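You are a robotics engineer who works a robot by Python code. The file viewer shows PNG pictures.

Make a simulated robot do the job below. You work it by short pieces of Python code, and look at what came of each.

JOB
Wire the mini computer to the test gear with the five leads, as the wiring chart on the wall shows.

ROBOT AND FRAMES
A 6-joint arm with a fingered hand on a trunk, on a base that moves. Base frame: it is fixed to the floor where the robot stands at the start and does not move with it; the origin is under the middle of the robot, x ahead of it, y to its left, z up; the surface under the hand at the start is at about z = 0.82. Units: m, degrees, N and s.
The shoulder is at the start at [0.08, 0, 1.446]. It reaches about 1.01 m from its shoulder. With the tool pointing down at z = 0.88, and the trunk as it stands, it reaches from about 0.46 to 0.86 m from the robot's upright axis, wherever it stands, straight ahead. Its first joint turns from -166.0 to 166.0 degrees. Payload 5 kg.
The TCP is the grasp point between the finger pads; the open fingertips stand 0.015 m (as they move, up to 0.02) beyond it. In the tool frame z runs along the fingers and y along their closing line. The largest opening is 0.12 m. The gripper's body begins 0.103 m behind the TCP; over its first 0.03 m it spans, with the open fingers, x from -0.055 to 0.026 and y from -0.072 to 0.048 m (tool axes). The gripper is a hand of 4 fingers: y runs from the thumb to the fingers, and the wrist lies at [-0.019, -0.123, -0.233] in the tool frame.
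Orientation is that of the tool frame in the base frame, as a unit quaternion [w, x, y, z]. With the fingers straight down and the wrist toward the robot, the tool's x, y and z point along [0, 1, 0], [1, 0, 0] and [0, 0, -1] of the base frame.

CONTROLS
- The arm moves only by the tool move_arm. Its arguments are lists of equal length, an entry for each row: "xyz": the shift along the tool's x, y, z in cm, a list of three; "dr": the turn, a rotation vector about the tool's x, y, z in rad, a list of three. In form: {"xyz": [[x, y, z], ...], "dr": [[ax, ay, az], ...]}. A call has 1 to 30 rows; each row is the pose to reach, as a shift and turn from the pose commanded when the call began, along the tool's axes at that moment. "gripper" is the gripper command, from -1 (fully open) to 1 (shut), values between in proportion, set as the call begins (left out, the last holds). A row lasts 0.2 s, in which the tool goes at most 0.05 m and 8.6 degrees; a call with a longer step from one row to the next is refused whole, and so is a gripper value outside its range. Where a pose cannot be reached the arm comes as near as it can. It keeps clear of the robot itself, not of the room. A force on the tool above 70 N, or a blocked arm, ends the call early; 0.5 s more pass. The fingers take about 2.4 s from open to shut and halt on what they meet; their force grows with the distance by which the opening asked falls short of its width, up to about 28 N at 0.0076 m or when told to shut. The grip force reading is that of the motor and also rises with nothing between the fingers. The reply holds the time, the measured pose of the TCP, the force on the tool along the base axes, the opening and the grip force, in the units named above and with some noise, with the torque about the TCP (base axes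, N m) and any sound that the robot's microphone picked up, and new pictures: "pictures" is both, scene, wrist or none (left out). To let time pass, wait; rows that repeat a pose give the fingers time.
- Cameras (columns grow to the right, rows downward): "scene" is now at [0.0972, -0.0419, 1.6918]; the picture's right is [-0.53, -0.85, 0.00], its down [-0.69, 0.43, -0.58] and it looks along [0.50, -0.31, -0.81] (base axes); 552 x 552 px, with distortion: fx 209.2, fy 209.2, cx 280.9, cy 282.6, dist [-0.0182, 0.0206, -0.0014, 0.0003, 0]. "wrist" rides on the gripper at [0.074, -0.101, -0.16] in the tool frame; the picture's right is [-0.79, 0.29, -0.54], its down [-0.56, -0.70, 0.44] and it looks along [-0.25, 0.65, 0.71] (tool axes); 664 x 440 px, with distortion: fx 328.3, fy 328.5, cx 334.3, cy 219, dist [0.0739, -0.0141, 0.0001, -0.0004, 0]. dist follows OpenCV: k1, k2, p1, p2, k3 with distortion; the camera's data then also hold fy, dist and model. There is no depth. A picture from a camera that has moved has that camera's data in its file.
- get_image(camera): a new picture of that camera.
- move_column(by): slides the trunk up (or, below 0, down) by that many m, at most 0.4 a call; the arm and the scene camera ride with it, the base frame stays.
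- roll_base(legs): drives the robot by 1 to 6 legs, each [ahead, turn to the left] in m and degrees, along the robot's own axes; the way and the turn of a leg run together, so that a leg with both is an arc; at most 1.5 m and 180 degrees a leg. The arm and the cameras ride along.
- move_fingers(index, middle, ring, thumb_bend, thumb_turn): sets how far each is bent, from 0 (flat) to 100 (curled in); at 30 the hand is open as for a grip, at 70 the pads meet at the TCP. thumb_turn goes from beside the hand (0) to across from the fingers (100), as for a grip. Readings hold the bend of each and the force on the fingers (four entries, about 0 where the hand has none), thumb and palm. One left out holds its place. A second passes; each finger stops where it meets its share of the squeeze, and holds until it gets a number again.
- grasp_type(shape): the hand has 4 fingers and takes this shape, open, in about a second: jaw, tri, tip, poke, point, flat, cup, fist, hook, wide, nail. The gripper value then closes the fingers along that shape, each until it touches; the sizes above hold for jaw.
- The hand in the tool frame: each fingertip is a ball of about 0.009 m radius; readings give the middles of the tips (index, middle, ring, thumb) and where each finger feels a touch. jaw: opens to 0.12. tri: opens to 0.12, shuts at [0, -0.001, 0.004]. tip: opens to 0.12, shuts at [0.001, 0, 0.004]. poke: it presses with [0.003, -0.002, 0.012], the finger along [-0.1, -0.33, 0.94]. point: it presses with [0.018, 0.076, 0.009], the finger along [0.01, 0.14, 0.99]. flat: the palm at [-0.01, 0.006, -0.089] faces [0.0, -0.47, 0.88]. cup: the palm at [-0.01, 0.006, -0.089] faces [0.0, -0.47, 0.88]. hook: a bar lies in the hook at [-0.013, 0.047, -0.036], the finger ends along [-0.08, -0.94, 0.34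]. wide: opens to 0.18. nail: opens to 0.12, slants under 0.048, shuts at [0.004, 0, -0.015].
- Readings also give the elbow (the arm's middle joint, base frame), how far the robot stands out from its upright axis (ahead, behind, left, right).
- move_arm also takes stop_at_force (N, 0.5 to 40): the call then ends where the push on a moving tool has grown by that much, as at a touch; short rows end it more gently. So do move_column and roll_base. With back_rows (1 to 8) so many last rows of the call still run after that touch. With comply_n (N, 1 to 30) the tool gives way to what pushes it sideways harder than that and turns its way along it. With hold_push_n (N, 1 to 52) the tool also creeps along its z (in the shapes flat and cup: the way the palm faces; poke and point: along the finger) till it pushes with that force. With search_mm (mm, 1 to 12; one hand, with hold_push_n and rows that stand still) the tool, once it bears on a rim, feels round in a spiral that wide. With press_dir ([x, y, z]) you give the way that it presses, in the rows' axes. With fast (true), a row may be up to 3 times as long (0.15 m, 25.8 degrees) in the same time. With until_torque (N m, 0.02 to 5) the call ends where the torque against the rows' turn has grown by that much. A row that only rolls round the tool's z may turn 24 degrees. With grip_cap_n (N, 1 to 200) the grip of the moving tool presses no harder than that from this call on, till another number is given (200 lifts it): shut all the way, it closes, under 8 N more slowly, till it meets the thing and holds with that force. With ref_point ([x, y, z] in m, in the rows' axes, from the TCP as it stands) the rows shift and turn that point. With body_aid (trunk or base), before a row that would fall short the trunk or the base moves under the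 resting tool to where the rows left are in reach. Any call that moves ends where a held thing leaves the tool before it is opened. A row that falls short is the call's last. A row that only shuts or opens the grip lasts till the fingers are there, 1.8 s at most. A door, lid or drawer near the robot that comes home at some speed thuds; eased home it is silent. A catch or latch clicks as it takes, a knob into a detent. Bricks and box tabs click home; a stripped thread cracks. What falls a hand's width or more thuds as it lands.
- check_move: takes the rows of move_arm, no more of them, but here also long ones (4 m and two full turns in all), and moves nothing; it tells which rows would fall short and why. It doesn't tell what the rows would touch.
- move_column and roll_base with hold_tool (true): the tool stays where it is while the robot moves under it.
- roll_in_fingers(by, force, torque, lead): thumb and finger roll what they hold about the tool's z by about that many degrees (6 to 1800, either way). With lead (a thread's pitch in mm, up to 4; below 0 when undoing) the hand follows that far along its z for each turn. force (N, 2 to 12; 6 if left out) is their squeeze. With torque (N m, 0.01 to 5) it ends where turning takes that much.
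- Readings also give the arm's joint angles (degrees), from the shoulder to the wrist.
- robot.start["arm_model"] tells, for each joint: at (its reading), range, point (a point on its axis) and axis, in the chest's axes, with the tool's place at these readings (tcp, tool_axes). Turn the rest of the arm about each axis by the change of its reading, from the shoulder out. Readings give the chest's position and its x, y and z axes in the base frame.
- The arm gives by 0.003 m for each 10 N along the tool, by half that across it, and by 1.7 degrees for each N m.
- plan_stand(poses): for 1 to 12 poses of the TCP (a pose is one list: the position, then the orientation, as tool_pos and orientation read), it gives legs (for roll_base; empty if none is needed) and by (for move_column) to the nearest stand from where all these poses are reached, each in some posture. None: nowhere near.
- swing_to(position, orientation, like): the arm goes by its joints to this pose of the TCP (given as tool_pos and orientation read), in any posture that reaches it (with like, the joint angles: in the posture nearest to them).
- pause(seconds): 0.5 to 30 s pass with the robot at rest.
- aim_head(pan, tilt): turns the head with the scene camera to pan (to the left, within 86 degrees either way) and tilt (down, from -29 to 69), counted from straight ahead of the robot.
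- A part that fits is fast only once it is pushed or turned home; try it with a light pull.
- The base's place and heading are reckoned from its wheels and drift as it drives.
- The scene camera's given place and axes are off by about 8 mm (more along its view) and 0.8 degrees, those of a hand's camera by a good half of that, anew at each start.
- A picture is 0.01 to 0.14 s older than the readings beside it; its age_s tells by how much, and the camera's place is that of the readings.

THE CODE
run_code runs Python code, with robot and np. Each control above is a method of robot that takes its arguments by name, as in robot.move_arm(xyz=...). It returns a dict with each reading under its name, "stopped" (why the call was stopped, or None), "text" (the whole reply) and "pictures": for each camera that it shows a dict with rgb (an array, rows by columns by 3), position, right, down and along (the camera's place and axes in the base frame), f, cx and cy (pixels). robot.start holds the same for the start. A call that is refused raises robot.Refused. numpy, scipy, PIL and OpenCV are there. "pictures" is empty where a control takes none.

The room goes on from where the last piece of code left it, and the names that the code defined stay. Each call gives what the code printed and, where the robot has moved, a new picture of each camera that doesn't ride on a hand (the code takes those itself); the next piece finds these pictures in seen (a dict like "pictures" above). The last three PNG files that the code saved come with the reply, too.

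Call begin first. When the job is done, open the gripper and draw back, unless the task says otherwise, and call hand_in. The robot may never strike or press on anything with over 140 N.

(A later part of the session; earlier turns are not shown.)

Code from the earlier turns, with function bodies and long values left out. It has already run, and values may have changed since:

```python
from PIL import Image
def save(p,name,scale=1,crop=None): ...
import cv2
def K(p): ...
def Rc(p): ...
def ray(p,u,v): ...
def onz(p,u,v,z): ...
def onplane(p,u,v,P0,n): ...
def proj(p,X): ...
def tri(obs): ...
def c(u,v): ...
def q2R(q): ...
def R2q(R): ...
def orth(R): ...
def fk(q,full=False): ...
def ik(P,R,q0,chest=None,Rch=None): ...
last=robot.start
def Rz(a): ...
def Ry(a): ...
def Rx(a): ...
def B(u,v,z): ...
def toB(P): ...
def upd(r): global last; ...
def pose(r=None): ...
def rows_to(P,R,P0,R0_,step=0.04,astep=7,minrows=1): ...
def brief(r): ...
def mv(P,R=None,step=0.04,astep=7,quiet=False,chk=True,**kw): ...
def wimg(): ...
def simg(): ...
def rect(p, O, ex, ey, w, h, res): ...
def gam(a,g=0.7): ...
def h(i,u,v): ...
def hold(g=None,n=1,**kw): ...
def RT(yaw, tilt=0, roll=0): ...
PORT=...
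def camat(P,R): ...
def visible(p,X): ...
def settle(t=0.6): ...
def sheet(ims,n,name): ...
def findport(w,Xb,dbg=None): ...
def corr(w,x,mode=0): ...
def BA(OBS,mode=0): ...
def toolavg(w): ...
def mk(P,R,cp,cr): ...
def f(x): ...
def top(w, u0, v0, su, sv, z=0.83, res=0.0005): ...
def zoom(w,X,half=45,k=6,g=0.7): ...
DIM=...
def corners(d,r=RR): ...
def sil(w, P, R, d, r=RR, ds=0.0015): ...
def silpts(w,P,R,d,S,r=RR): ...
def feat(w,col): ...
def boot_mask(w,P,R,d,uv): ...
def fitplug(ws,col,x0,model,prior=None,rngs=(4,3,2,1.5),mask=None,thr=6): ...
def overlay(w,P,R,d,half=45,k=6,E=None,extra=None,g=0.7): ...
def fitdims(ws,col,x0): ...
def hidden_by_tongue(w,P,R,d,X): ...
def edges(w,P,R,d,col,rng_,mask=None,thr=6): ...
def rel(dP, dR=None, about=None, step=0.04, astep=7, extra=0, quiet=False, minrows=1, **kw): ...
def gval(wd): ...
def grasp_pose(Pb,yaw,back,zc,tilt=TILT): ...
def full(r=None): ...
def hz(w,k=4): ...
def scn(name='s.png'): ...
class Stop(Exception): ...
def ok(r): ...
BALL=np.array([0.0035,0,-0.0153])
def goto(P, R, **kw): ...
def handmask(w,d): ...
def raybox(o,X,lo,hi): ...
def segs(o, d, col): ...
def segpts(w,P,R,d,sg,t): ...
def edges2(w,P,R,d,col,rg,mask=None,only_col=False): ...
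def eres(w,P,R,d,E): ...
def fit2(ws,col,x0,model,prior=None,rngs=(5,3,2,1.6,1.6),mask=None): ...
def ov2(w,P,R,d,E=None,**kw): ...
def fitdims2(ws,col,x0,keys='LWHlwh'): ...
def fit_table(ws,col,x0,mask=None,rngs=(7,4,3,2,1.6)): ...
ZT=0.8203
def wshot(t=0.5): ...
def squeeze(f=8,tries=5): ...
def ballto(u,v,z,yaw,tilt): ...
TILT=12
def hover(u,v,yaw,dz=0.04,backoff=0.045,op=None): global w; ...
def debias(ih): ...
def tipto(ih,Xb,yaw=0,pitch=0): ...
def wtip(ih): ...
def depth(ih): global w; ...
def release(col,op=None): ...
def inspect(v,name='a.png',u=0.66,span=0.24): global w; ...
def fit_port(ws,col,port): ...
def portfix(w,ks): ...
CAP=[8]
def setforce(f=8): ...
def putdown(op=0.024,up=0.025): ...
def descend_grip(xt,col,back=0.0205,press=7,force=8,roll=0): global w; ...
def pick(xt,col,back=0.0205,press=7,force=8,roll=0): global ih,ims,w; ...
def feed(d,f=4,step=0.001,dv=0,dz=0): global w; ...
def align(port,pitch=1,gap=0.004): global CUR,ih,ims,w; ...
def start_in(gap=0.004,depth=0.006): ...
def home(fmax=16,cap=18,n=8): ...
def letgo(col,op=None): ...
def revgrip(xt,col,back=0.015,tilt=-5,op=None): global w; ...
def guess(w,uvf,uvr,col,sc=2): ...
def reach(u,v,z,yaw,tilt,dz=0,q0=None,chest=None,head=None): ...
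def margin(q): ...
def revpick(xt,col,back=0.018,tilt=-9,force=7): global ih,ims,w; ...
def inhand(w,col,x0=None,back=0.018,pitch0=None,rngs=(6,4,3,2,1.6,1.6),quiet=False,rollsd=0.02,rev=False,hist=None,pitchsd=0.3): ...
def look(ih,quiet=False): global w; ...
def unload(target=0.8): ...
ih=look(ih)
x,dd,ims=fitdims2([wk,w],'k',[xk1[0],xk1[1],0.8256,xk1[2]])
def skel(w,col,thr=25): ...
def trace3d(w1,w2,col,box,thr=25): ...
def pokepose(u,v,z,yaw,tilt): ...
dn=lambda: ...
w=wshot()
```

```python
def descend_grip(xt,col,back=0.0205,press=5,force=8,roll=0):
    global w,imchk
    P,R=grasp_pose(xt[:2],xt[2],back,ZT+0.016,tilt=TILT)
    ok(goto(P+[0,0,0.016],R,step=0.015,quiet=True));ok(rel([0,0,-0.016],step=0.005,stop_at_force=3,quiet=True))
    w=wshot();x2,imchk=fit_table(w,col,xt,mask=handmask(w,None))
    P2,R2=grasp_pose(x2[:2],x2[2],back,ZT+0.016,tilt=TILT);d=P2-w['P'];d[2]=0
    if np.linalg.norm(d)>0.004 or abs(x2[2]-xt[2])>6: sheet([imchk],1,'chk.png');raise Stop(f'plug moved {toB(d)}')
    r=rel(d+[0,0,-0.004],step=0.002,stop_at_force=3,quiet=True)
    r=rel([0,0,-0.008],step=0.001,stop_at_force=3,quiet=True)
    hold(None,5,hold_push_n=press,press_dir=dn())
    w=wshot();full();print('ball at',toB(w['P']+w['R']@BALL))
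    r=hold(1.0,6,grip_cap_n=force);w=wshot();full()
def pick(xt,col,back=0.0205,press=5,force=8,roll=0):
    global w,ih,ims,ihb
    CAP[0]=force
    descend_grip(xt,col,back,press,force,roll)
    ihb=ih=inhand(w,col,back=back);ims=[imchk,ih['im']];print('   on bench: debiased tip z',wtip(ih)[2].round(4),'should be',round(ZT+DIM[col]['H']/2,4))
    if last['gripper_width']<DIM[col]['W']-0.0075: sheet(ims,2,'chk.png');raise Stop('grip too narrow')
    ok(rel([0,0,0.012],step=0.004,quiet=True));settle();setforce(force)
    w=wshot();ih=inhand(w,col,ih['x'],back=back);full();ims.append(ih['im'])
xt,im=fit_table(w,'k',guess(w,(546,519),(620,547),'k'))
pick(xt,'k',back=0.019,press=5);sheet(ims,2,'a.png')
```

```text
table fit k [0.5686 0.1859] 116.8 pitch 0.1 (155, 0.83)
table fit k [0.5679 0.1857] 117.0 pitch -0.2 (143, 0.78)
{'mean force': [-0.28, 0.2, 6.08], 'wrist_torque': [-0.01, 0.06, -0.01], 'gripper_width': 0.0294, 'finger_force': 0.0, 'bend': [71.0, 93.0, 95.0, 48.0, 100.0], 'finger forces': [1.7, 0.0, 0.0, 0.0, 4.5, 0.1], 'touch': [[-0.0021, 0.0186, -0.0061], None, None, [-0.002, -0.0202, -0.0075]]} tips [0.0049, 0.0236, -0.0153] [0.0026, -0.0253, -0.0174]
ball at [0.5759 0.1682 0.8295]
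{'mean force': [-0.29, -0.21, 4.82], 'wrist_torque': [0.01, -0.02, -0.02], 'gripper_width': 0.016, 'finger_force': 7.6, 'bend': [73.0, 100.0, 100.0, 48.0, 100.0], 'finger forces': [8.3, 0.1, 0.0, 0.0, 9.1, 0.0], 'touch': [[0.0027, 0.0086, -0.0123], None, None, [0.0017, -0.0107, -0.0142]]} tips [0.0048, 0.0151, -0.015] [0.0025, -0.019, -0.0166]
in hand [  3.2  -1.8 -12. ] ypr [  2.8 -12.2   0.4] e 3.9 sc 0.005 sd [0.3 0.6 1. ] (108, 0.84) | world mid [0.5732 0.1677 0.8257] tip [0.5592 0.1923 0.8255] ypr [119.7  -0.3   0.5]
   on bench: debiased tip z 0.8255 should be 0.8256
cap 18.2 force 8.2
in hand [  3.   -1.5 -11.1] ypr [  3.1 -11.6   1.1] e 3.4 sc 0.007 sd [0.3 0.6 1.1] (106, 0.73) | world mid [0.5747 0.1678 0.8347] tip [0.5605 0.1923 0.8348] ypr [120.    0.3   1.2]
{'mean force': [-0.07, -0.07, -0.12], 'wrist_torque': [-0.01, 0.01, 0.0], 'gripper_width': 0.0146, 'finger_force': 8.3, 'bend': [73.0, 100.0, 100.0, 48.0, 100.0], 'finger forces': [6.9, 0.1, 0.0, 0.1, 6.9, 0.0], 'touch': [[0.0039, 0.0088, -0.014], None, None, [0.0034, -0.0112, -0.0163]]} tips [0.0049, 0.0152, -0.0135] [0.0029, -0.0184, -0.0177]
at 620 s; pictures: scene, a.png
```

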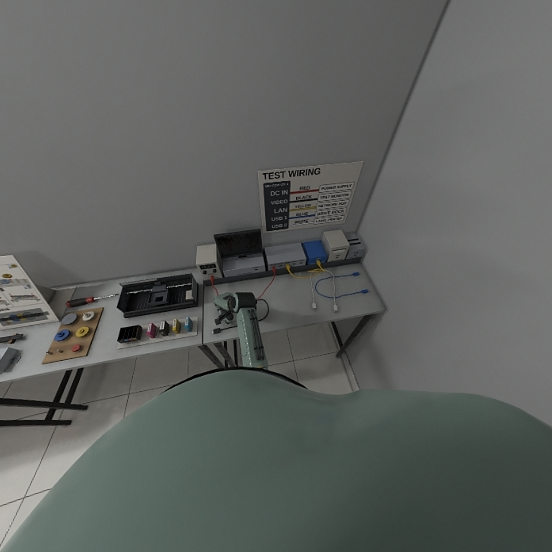

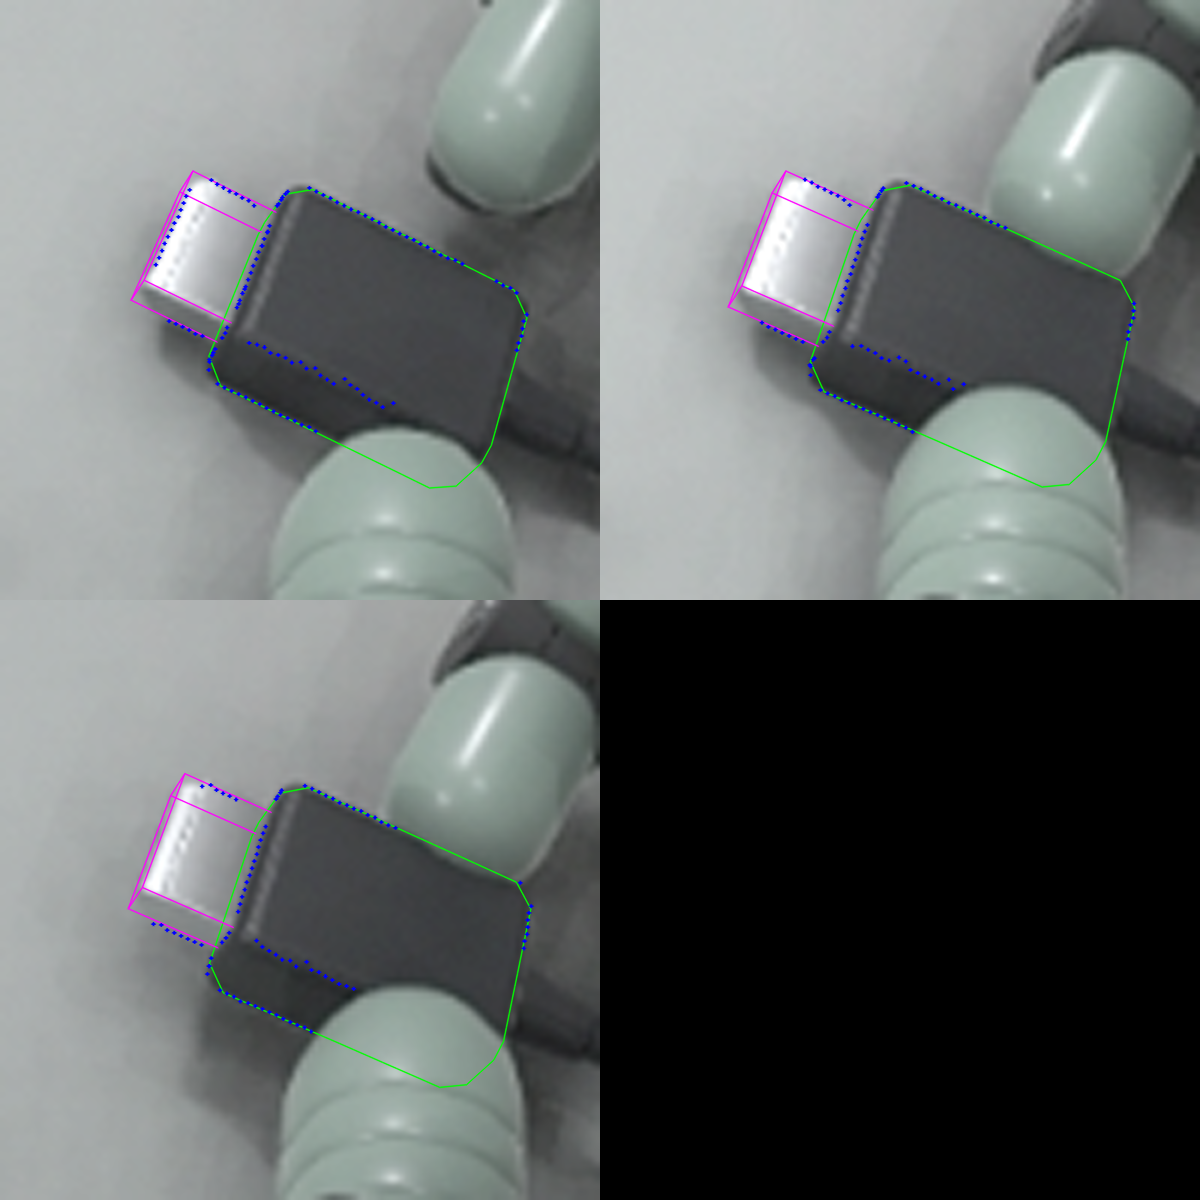

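```python
ok(rel([0,0,0.035],step=0.01,quiet=True))
ok(mv(*tipto(ih,[0.60,0.13,0.895],90),step=0.015,astep=5,quiet=True))
ok(mv(*tipto(ih,[0.66,0.04,0.905],40),step=0.015,astep=5,quiet=True));ih=look(ih)
ok(mv(*tipto(ih,[0.70,-0.009,0.897],0),step=0.015,astep=5,quiet=True));ih=look(ih);print(portfix(w,['mvid']));full()
sheet([ih['im']],1,'a.png');save(w,'b.png',2);s=scn()
```

```text
in hand [ 2.7 -1.8 -9.9] ypr [ 3.2 -8.9  0.8] e 3.3 sc -0.007 sd [0.3 0.6 1. ] (103, 0.65) | world mid [0.6399 0.023  0.9041] tip [0.6615 0.0413 0.9053] ypr [40.3  2.6 -0.5]
in hand [ 2.8 -1.9 -9.9] ypr [ 2.9 -9.   0.8] e 3.0 sc -0.006 sd [0.3 0.5 1. ] (93, 0.64) | world mid [ 0.6704 -0.0107  0.8974] tip [ 0.6987 -0.0108  0.8972] ypr [-0.3 -0.3 -0.1]
{'mvid': array([-2.3, -3.1])}
{'mean force': [0.19, -0.03, 0.09], 'wrist_torque': [0.02, -0.04, 0.0], 'gripper_width': 0.0134, 'finger_force': 8.2, 'bend': [74.0, 100.0, 100.0, 48.0, 100.0], 'finger forces': [7.4, 0.0, 0.0, 0.1, 7.5, 0.0], 'touch': [[0.0031, 0.008, -0.0134], None, None, [0.0026, -0.0122, -0.0159]]} tips [0.0049, 0.0152, -0.0135] [0.0034, -0.0195, -0.0176]
at 629 s; pictures: scene, a.png, b.png, s.png
```

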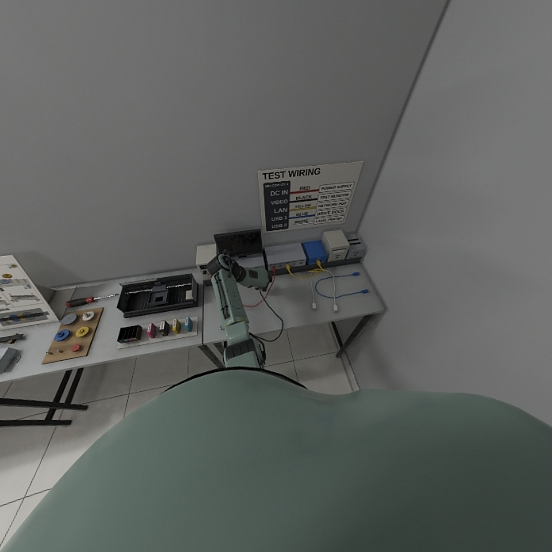

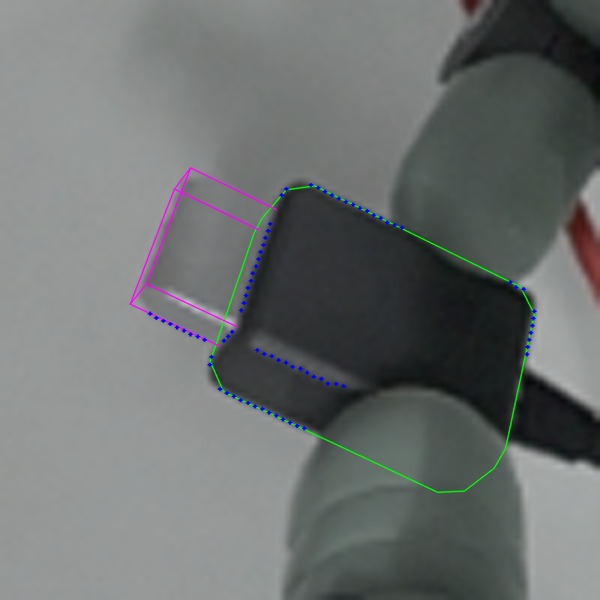

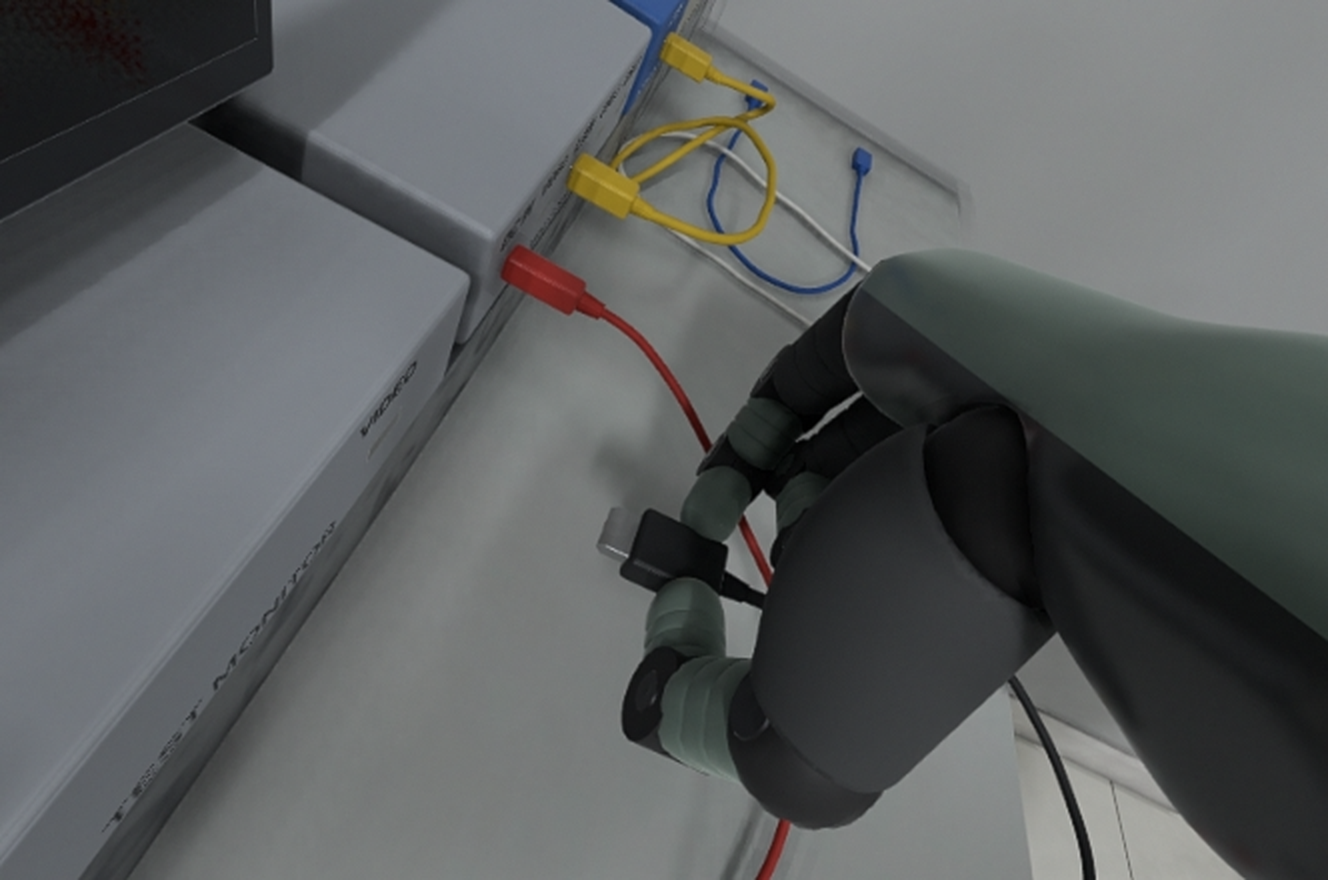

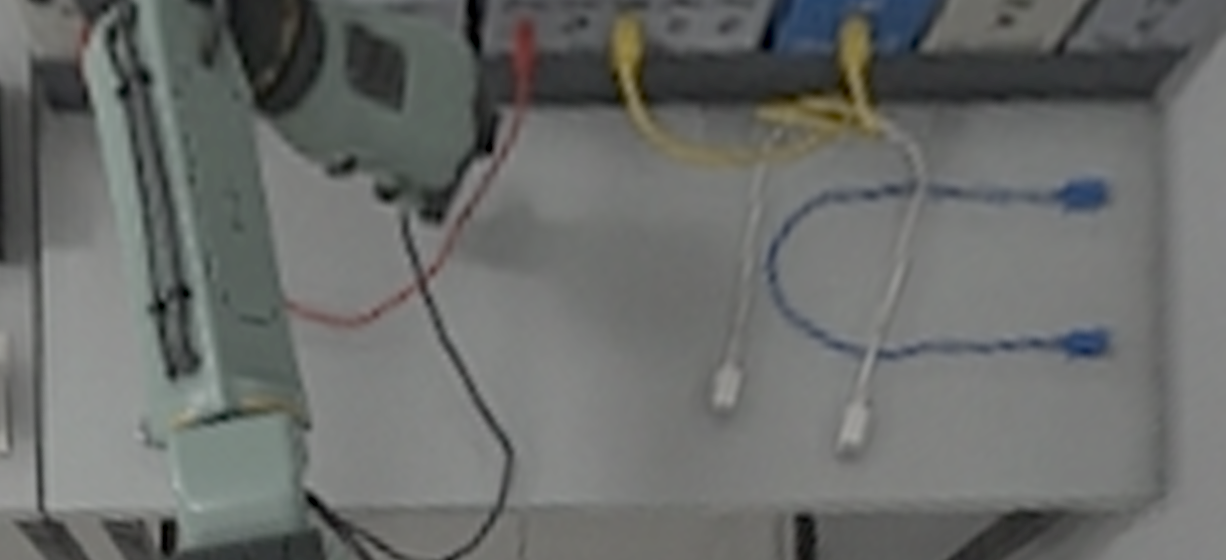

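```python
align('mvid',pitch=2.0)
okin=start_in(0.004,0.006);print(okin)
sheet(ims,2,'a.png')
```

```text
final q [ 13.  38.   0.  51. -39. -88. 106.] 0.0 final cam [0.7926 0.0919 1.0538]
in hand [  2.8  -1.9 -10. ] ypr [ 2.9 -8.9  0.8] e 2.9 sc -0.006 sd [0.3 0.6 1. ] (96, 0.6) | world mid [ 0.7192 -0.0095  0.8936] tip [ 0.7474 -0.0096  0.8947] ypr [-0.3  2.3  0.3]
tip err [-5.8  0.5  0.1]
feed 4.0 F [ 0.1 -0.3 -0.6] T [ 0.01 -0.02 -0.01] ff [7.3, 0.0, 0.0, 0.0, 7.3, 0.0] tip [ 0.1  0.6 -0.1] []
feed 3.0 F [-2.1 -0.3  0.2] T [ 0.02 -0.03  0.  ] ff [7.6, 0.1, 0.1, 0.0, 7.2, 0.1] tip [0.6 0.8 1.7] ['stopped in row 4: the force on the tool changed by as much a']
False
at 638 s; pictures: scene, a.png
```

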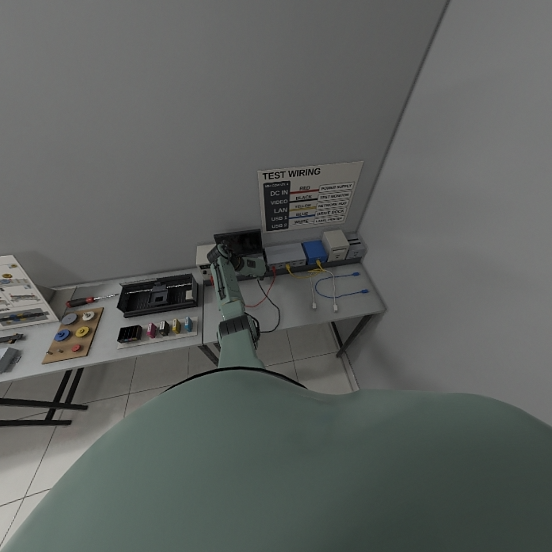

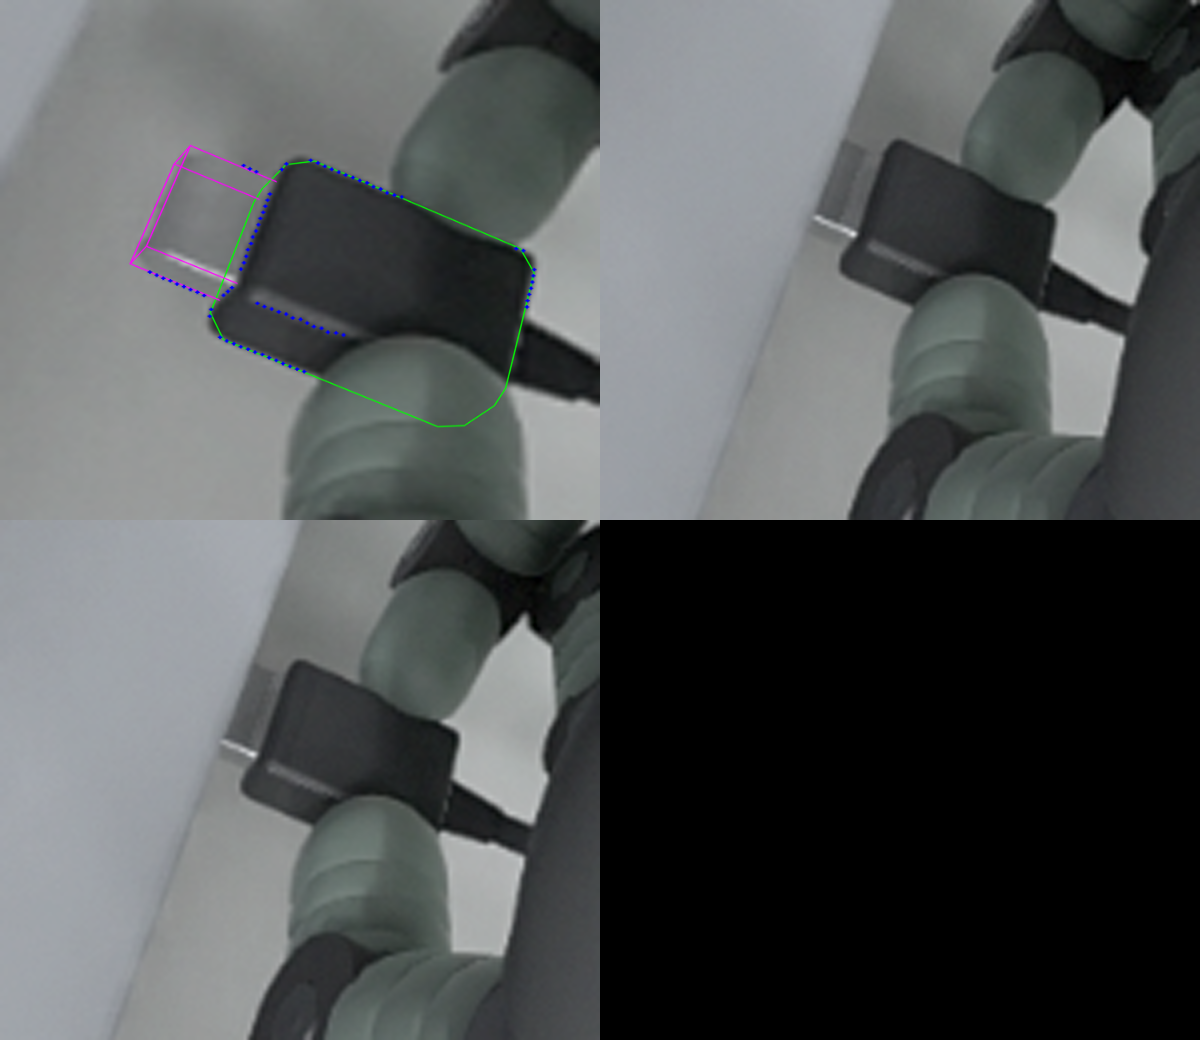

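```python
ims=[]
r=feed(0.0,4,dv=-0.0007,dz=-0.0009,step=0.0005);ims.append(hz(w))
r=feed(0.002,4);ims.append(hz(w))
if not r['stopped'] and r['F'][0]>-5: r=feed(0.002,4);ims.append(hz(w))
sheet(ims,2,'a.png')
```

```text
feed 0.0 F [-0.4  1.   0.4] T [-0.04 -0.05  0.01] ff [8.2, 0.0, 0.1, 0.0, 8.7, 0.0] tip [0.8 1.3 0.2] []
feed 2.0 F [-2.8  0.3 -0. ] T [-0.   -0.04  0.  ] ff [15.1, 0.1, 0.0, 0.1, 15.3, 0.1] tip [ 2.8 -0.1  0. ] []
feed 2.0 F [-6.5 -0.5  0.7] T [ 0.01 -0.09 -0.01] ff [15.7, 0.0, 0.1, 0.0, 15.2, 0.1] tip [ 4.7  0.1 -0.9] []
at 641 s; pictures: scene, a.png
```

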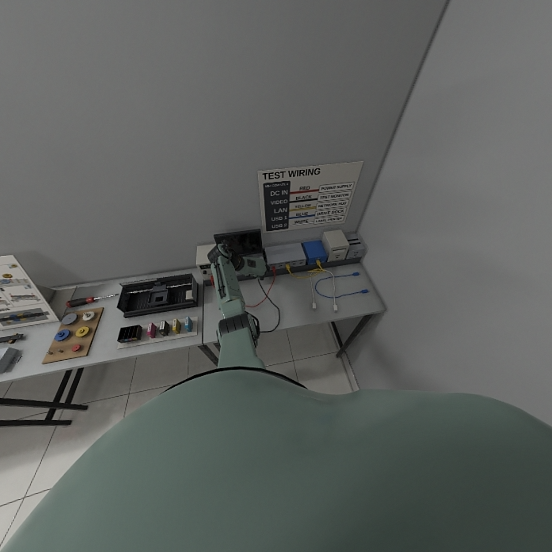

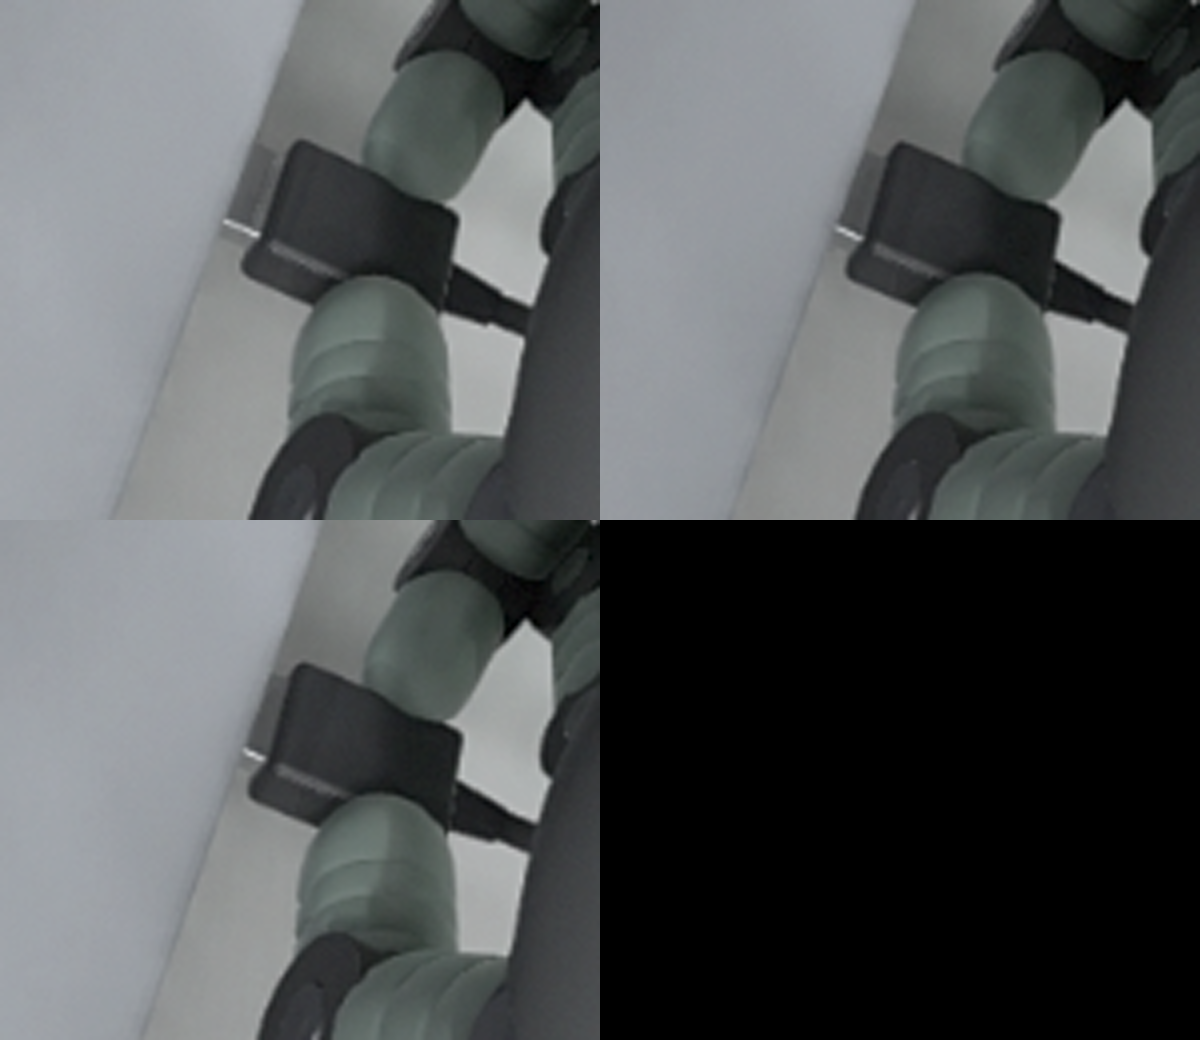

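```python
def truedepth():
    n=inhand(w,ih['col'],ih['x'],back=ih['back'],quiet=True,rngs=(4,3,2.6),hist=ih['hist'],pitchsd=0.02)
    f=toB(w['P']+w['R']@n['P']);print('gap to face mm',round((PORT[CUR][0]-f[0])*1000,1),'of',DIM[ih['col']]['l']*1000);return n
r=feed(0.002,5);n=truedepth();sheet([n['im']],1,'a.png')
```

```text
feed 2.0 F [-6.8 -0.4  1. ] T [-0.02 -0.11  0.04] ff [15.1, 0.0, 0.0, 0.1, 15.7, 0.1] tip [ 5.3 -0.8  0.2] []
gap to face mm 5.6 of 9.299999999999999
at 643 s; pictures: scene, a.png
```

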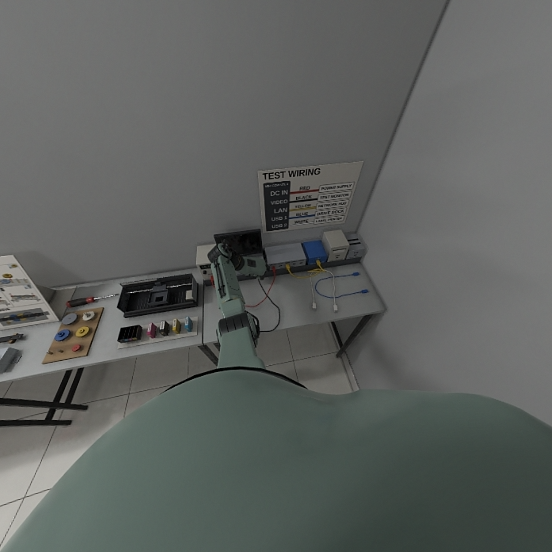

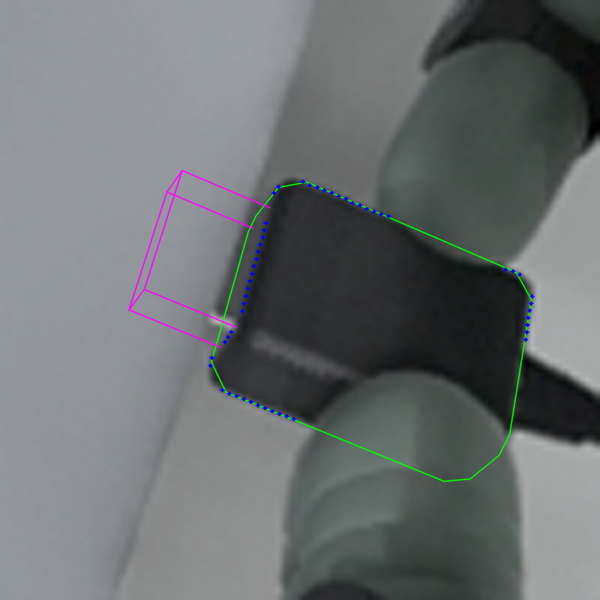

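```python
r=feed(0.002,5);n=truedepth()
if not r['snap']:
    r=feed(0.0012,5);n=truedepth()
unload(1.5);n=truedepth()
release('k',0.028);w=wshot();ims=[hz(w)]
ok(rel(B(-0.015,0,0.035),step=0.01,stop_at_force=4,quiet=True))
ok(mv(*ballto(0.68,-0.03,0.945,10,30),quiet=True));w=wshot();save(w,'b.png',2);ims.append(cv2.resize(fit_port([w],'k','mvid'),(600,520)));sheet(ims,2,'a.png')
```

```text
feed 2.0 F [-10.3  -0.3   0.4] T [-0.01 -0.17  0.01] ff [15.7, 0.0, 0.1, 0.1, 15.4, 0.0] tip [ 6.4  0.5 -0.2] []
gap to face mm 4.7 of 9.299999999999999
feed 1.2 F [-11.6  -0.7   0.9] T [-0.02 -0.18  0.01] ff [15.9, 0.1, 0.0, 0.1, 15.6, 0.1] tip [ 6.7 -0.7  0. ] []
gap to face mm 4.6 of 9.299999999999999
feed -4.0 F [-4.5  1.1 -0.1] T [-0.03 -0.08  0.06] ff [15.5, 0.0, 0.0, 0.1, 16.8, 0.0] tip [6.1 0.3 0.7] []
feed -2.4 F [-1.9  0.8  0.1] T [-0.02 -0.06  0.06] ff [15.6, 0.1, 0.1, 0.1, 16.7, 0.0] tip [ 5.8  0.4 -0.3] []
feed -1.4 F [ 1.6  1.4 -0. ] T [-0.03 -0.    0.08] ff [15.5, 0.0, 0.0, 0.0, 17.5, 0.1] tip [ 5.1  0.6 -0.5] []
gap to face mm 4.1 of 9.299999999999999
{'mean force': [0.37, 0.18, -0.04], 'wrist_torque': [0.01, -0.02, -0.01], 'gripper_width': 0.0285, 'finger_force': 0.1, 'bend': [71.0, 93.0, 95.0, 48.0, 100.0], 'finger forces': [0.0, 0.1, 0.0, 0.0, 0.0, 0.0]} tips [0.0039, 0.0243, -0.0155] [0.003, -0.024, -0.0169]
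mvid gap mm 3.9 [ 0.6 -0.1] [ 0.1 -0.1  0.6] (97, 0.47)
at 656 s; pictures: scene, b.png, a.png
```

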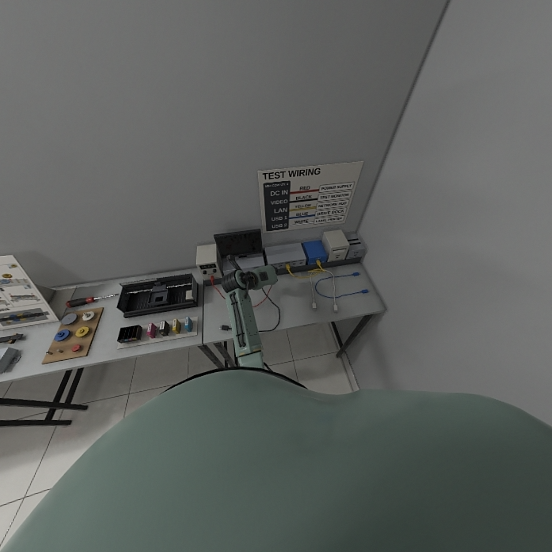

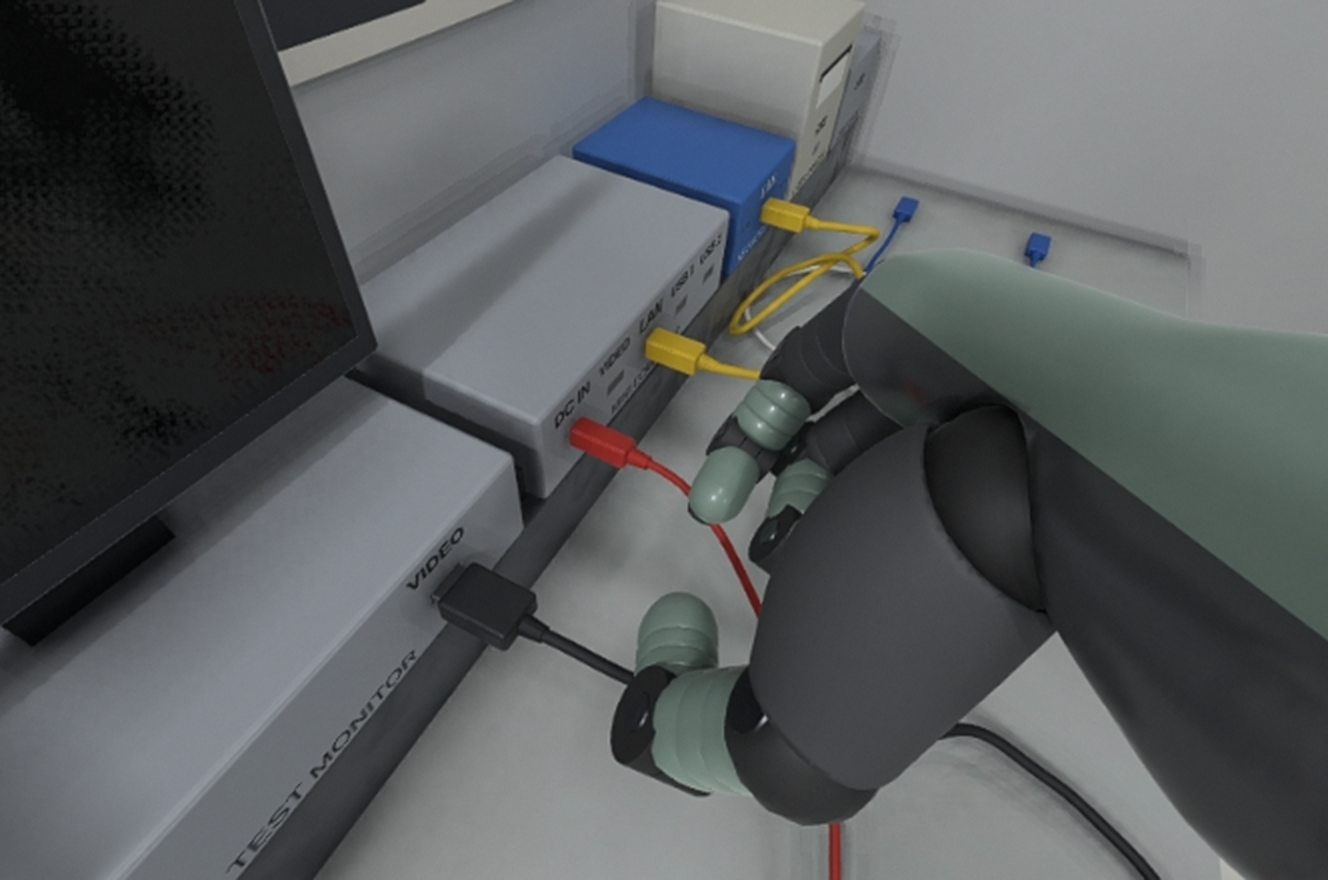

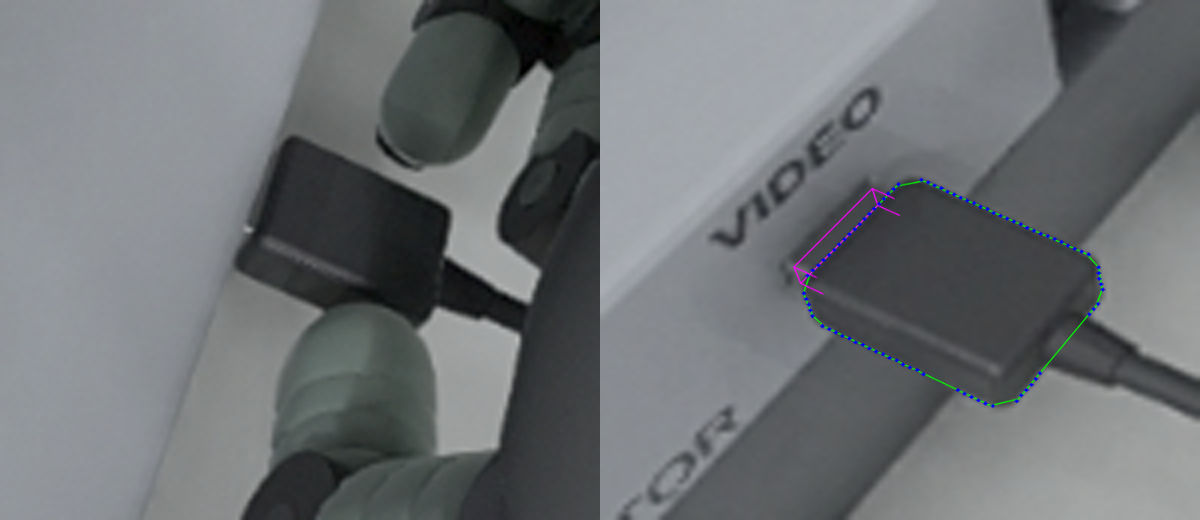

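```python
import inspect as _insp
w=wshot();save(w,'a.png',2);s=scn();full()
Image.fromarray(fit_port([w],'k','mvid')).save('b.png')
```

```text
{'mean force': [-0.15, 0.01, 0.2], 'wrist_torque': [-0.01, 0.0, -0.06], 'gripper_width': 0.0285, 'finger_force': 0.0, 'bend': [71.0, 93.0, 95.0, 48.0, 100.0], 'finger forces': [0.1, 0.1, 0.0, 0.0, 0.0, 0.1]} tips [0.0039, 0.0243, -0.0155] [0.003, -0.024, -0.0169]
mvid gap mm 4.0 [ 0.5 -0.1] [ 0.2 -0.   0.6] (97, 0.51)
at 657 s; pictures: scene, a.png, s.png, b.png
```

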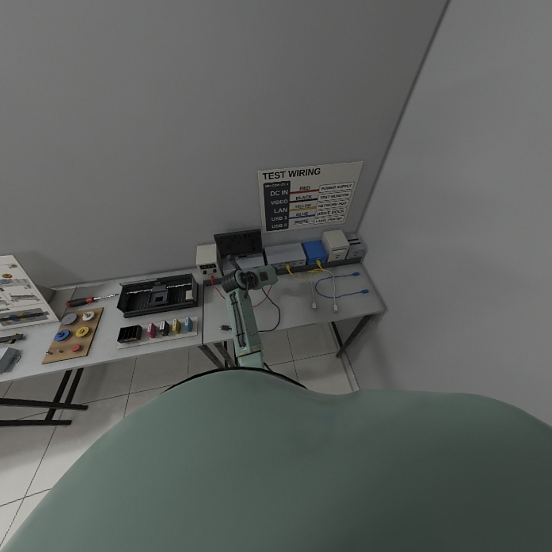

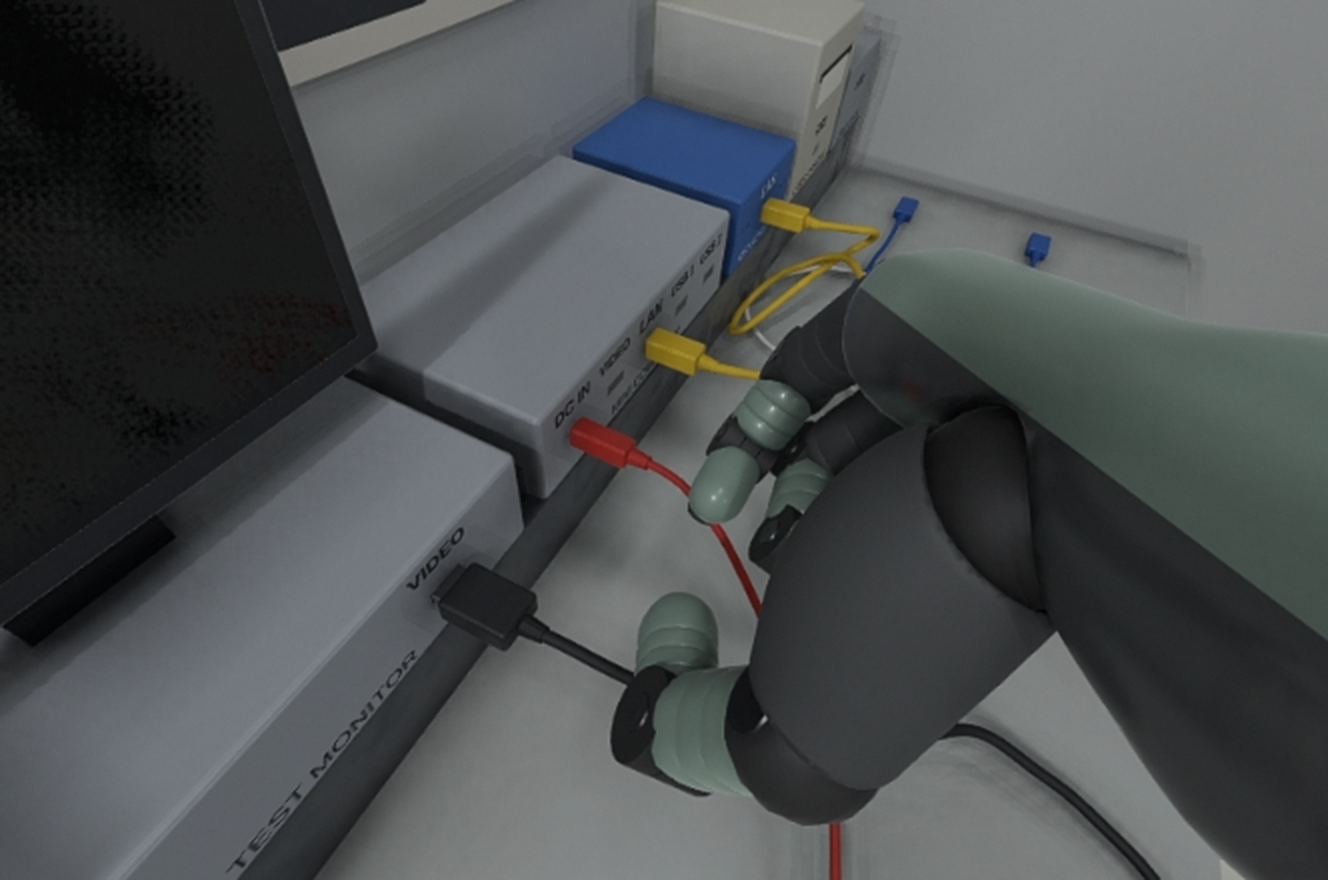

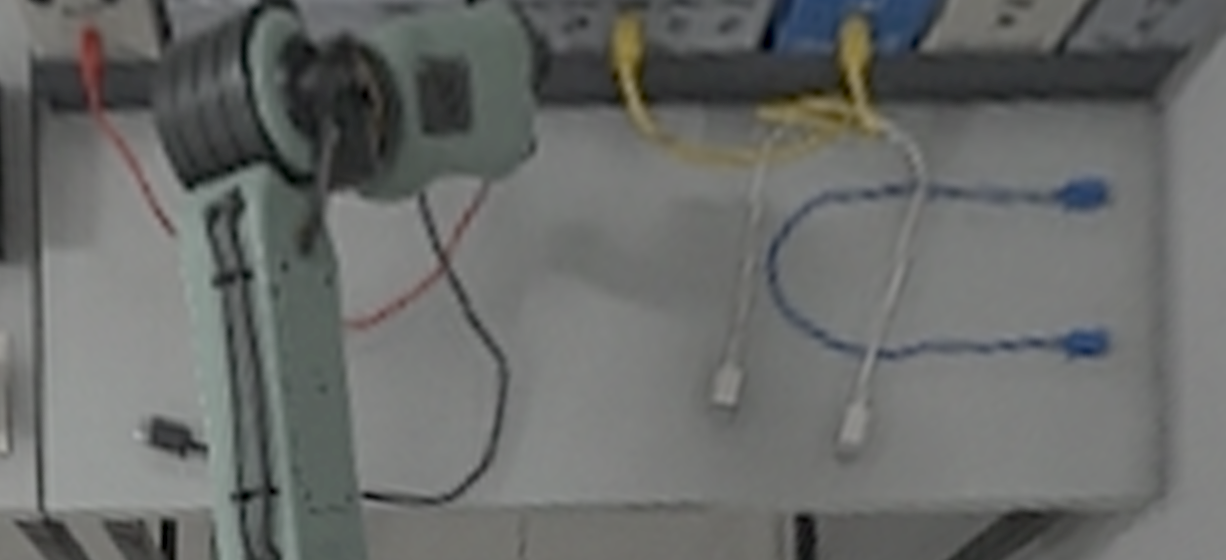

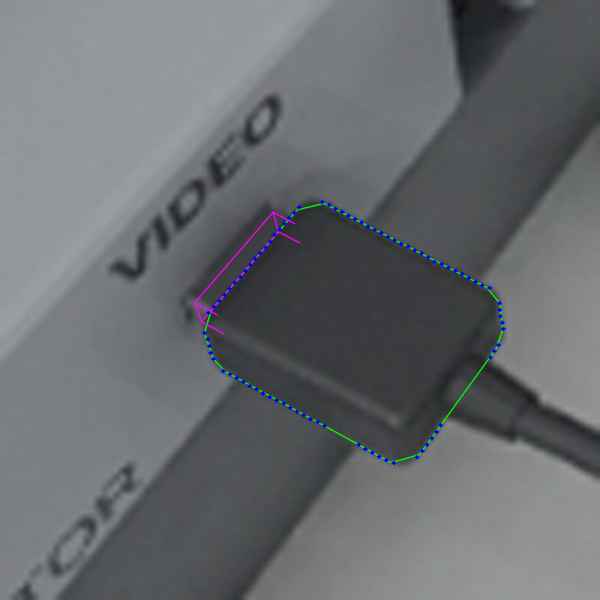

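```python
BALL_NAIL=np.array([0.0035,0,-0.0153]);BALL_TIP=np.array([0.0005,0,0.0042])
ok(rel([0,0,0.02],quiet=True))
r=upd(robot.grasp_type(shape='tip'));BALL=BALL_TIP;TILT=25
ok(hold(gval(0.034),8));full()
X=PORT['mvid'];ug=X[0]-0.004-0.020
ok(mv(*ballto(ug-0.01,X[1],X[2]+0.03,0,TILT),quiet=True));w=wshot();full()
print(toB(w['P']+w['R']@w['tips'][0]),toB(w['P']+w['R']@w['tips'][3]))
save(w,'a.png',2);Image.fromarray(fit_port([w],'k','mvid')).save('b.png')
```

```text
{'mean force': [-0.03, -0.07, -0.07], 'wrist_torque': [-0.01, 0.05, 0.02], 'gripper_width': 0.0314, 'finger_force': 0.1, 'bend': [58.0, 93.0, 95.0, 59.0, 100.0], 'finger forces': [0.1, 0.0, 0.0, 0.1, 0.0, 0.1]} tips [0.0001, 0.0266, 0.0052] [0.0, -0.0272, 0.0036]
{'mean force': [0.28, -0.52, 0.11], 'wrist_torque': [-0.01, 0.02, 0.03], 'gripper_width': 0.0314, 'finger_force': 0.1, 'bend': [58.0, 93.0, 95.0, 59.0, 100.0], 'finger forces': [0.0, 0.0, 0.0, 0.1, 0.1, 0.0]} tips [0.0001, 0.0266, 0.0052] [0.0, -0.0272, 0.0036]
[ 0.7275 -0.0348  0.9253] [0.7268 0.019  0.9269]
mvid gap mm -2.8 [0.8 0. ] [-0.5 -1.7 -1.7] (76, 2.69)
at 664 s; pictures: scene, a.png, b.png
```

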